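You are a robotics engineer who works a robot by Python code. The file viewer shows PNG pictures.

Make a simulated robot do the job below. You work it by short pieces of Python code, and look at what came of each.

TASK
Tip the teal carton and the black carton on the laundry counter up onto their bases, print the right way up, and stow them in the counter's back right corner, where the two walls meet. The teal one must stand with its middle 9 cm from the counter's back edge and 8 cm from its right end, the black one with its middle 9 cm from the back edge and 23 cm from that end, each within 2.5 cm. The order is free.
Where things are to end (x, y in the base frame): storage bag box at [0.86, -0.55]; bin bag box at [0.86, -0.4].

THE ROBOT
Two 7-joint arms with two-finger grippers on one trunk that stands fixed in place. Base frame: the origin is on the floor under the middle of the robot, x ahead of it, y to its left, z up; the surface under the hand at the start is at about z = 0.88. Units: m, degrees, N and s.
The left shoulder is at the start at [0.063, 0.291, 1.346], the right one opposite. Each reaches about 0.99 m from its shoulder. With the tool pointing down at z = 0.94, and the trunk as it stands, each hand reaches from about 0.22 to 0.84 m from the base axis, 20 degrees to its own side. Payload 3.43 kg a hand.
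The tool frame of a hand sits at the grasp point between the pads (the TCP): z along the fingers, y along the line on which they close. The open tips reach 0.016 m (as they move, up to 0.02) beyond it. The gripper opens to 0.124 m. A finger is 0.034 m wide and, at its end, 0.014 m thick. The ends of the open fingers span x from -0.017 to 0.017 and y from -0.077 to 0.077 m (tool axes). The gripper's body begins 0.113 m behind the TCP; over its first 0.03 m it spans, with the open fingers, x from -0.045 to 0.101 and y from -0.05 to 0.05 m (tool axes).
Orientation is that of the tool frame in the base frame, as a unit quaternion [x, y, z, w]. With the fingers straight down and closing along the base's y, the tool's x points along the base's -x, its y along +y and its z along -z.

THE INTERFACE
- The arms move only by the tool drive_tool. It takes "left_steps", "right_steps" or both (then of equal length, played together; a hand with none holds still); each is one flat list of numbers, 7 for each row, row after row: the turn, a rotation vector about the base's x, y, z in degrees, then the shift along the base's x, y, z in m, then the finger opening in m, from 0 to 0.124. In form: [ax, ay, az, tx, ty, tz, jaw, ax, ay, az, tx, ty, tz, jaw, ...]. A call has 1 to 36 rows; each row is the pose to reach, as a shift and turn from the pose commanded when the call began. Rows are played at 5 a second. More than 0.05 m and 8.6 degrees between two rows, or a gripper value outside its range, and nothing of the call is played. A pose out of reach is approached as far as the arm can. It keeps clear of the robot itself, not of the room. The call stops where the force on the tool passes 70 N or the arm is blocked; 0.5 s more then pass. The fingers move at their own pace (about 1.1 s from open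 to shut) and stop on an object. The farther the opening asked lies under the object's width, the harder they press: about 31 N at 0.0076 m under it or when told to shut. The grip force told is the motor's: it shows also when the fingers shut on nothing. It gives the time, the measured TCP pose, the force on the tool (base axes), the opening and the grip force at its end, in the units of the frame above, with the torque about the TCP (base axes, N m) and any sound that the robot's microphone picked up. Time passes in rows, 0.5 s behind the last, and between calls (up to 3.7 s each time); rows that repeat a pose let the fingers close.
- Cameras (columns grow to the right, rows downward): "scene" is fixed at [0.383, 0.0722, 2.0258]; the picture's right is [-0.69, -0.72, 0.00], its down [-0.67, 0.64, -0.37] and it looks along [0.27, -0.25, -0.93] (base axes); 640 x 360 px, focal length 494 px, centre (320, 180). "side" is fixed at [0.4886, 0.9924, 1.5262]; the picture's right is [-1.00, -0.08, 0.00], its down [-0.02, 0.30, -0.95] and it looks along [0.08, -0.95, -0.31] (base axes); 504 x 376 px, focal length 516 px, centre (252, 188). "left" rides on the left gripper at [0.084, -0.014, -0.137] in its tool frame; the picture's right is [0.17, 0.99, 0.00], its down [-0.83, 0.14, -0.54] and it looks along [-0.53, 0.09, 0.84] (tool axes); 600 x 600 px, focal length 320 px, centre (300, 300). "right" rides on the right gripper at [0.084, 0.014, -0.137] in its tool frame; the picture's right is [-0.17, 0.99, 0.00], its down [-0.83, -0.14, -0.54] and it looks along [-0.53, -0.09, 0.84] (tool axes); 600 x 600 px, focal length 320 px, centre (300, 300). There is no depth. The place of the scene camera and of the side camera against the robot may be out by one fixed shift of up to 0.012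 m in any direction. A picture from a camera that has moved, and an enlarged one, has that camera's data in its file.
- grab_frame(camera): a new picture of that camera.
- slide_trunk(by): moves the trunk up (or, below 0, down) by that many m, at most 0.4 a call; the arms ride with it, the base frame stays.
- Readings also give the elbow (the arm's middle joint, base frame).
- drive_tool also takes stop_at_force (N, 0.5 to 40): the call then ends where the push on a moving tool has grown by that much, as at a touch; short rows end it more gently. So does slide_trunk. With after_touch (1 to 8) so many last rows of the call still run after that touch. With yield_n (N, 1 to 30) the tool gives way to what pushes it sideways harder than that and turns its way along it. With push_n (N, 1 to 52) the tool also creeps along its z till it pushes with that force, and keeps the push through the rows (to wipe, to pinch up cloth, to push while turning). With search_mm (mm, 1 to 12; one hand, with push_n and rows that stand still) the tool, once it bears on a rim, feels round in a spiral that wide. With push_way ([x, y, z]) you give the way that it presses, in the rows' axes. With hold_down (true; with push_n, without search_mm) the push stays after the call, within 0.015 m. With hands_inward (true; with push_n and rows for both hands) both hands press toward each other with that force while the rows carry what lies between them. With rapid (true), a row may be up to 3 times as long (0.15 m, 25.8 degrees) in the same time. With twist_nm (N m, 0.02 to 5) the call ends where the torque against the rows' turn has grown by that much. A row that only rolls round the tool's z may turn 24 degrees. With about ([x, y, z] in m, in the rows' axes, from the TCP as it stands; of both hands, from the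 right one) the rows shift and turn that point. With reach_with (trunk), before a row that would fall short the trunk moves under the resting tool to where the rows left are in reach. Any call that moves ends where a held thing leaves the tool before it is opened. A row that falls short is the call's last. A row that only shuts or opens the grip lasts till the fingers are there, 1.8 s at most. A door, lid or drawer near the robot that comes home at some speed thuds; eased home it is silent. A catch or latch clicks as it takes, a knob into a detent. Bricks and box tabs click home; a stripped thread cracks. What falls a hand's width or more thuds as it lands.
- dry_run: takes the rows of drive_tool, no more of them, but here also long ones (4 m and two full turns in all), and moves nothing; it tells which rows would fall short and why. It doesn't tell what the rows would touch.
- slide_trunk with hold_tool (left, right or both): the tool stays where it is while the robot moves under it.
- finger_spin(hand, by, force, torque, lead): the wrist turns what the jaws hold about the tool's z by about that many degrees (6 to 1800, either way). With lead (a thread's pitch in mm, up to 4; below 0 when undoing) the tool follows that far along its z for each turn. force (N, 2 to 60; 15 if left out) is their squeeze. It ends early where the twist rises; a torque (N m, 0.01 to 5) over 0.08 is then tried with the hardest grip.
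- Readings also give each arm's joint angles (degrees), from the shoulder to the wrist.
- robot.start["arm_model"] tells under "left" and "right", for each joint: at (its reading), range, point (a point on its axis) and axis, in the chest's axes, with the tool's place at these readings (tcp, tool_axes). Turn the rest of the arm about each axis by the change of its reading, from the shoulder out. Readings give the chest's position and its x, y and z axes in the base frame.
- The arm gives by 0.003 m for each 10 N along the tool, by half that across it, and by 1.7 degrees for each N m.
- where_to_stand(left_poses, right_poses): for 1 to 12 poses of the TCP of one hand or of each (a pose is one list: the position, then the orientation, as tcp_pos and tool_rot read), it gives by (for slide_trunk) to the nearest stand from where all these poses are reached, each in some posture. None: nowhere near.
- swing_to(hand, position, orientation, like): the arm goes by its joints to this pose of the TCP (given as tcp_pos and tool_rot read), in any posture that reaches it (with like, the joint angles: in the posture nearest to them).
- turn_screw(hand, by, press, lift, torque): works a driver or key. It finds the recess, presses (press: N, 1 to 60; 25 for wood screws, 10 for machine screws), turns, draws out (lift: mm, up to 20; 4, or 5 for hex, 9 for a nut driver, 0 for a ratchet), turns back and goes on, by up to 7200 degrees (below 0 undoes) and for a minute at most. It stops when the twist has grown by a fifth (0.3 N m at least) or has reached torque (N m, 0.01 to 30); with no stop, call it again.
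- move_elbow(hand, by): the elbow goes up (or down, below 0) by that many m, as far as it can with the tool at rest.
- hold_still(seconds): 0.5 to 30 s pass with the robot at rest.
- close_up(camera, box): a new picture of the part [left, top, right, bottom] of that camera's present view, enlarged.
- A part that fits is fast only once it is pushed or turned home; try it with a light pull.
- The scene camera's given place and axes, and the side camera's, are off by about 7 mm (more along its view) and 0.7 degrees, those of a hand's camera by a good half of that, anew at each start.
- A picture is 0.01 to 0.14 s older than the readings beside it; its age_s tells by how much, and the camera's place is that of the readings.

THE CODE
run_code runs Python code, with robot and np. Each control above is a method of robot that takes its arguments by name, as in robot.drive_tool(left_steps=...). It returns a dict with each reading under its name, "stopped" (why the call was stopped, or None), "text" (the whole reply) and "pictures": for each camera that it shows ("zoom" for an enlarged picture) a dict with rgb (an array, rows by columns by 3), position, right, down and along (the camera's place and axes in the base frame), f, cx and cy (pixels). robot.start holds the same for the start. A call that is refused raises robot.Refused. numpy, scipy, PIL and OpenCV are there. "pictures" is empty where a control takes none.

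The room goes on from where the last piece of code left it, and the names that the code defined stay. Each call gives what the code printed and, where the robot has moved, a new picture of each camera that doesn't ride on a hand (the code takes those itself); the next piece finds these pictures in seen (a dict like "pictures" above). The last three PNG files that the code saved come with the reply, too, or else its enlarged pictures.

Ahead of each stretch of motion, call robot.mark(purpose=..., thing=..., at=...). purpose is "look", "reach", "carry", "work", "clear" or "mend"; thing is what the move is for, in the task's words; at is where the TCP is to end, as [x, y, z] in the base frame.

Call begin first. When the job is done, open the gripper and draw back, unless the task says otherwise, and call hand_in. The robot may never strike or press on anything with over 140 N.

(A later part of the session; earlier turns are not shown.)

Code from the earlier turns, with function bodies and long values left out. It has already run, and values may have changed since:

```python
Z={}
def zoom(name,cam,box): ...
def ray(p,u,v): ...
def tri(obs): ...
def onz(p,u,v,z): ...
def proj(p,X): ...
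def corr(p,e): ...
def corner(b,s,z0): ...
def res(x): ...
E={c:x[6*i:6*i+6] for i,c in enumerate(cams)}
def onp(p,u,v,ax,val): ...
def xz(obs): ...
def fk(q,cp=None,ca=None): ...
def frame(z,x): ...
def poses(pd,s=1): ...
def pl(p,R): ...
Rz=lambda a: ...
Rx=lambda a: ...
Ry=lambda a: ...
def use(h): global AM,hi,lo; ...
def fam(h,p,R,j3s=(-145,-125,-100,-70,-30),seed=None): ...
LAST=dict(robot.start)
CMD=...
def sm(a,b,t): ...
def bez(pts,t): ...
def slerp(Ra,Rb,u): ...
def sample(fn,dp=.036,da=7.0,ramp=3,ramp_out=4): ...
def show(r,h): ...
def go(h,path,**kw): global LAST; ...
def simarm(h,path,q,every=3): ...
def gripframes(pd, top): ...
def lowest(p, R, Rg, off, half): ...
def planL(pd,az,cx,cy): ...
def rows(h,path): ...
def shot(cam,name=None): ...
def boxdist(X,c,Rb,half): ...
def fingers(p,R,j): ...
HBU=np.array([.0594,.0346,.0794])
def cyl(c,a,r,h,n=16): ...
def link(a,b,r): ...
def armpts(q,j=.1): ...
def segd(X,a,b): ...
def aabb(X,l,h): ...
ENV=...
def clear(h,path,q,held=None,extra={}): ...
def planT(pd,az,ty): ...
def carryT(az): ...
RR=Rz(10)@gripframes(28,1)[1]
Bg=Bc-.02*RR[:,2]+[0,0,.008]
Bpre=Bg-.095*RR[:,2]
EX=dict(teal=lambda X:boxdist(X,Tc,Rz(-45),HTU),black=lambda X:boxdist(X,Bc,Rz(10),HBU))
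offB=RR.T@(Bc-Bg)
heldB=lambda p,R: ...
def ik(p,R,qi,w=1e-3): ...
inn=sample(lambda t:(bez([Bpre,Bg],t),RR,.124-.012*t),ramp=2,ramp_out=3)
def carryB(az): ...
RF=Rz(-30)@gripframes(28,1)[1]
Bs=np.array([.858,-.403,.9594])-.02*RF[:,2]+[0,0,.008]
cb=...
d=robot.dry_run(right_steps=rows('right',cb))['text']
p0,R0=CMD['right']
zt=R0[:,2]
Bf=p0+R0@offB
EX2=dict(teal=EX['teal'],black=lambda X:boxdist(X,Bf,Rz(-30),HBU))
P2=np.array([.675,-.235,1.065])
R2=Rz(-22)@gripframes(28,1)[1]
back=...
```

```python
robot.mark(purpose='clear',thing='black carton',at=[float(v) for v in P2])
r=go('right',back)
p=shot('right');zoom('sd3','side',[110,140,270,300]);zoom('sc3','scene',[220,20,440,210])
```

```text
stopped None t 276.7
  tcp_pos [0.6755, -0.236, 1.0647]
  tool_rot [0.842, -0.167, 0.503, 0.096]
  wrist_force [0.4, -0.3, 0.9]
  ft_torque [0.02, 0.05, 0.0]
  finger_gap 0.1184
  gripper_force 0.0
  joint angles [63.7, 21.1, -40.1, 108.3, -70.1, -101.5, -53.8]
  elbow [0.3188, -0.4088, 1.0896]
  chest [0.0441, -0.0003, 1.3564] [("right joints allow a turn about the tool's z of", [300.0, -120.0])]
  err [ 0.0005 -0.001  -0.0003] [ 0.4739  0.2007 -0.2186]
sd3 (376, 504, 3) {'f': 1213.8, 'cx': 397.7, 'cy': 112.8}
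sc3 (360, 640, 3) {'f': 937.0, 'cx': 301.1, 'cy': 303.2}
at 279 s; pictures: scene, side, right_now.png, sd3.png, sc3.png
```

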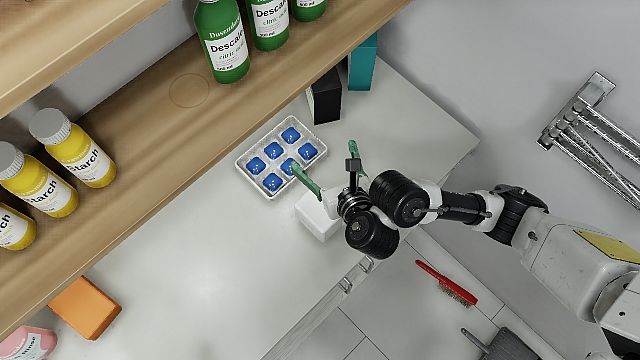

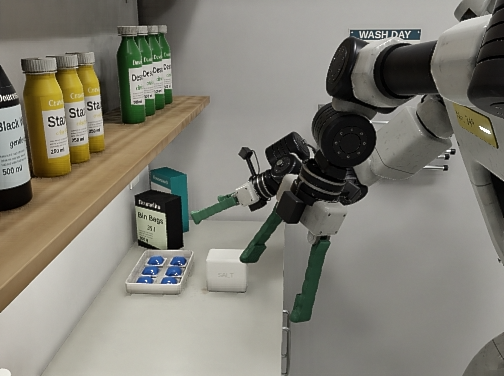

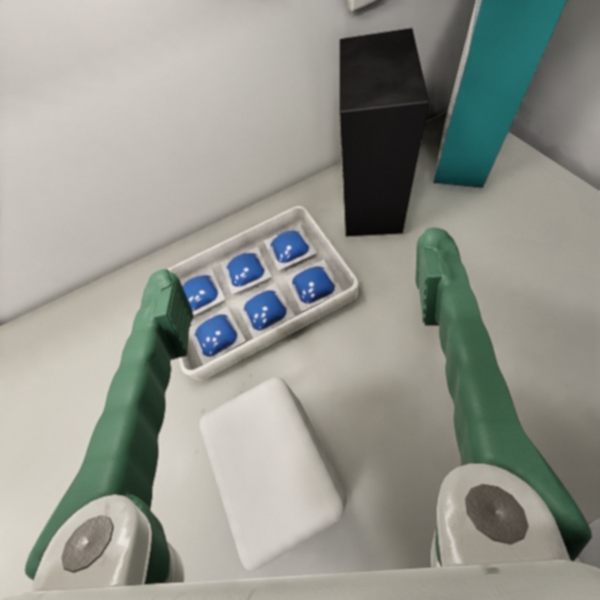

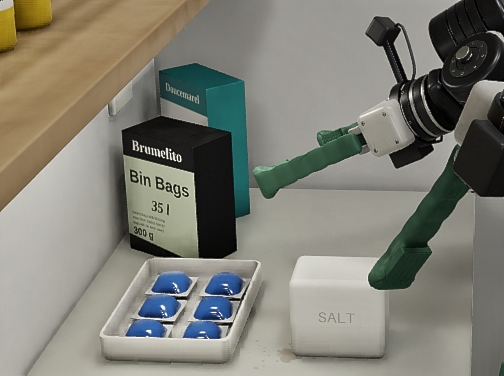

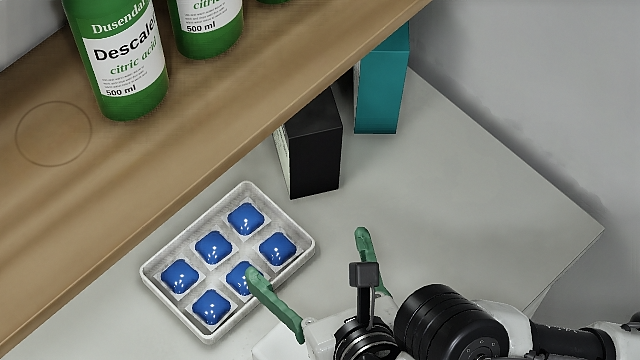

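```python
def mid(p,a,b):
    A,B=onz(p,*a,.88),onz(p,*b,.88);e=(A-B)/np.linalg.norm(A-B);n=np.array([e[1],-e[0],0]);return ((A+B)/2+.0597*n)[:2],round(np.linalg.norm(A-B),4)
s=corr(Z['sc3'],E['scene'])
print('black',mid(p,(346,236),(403,233)),mid(s,(290,200),(338,188)))
print('teal',mid(p,(434,182),(483,187)),mid(s,(356,133),(396,134)))
print('back edge',onz(p,30,310,.88),onz(p,330,167,.88),'right end',onz(p,520,140,.88),onz(p,595,187,.88))
```

```text
black (array([ 0.8635, -0.4095]), np.float64(0.0704)) (array([ 0.8623, -0.4064]), np.float64(0.0696))
teal (array([ 0.8641, -0.5576]), np.float64(0.0603)) (array([ 0.8591, -0.5531]), np.float64(0.0573))
back edge [0.9561 0.0662 0.88  ] [ 0.955  -0.3961  0.88  ] right end [ 0.8415 -0.6344  0.88  ] [ 0.7271 -0.6367  0.88  ]
at 279 s; pictures: none, as the robot has not moved
```

Request:
hand_in()

```text
Handed in.
```

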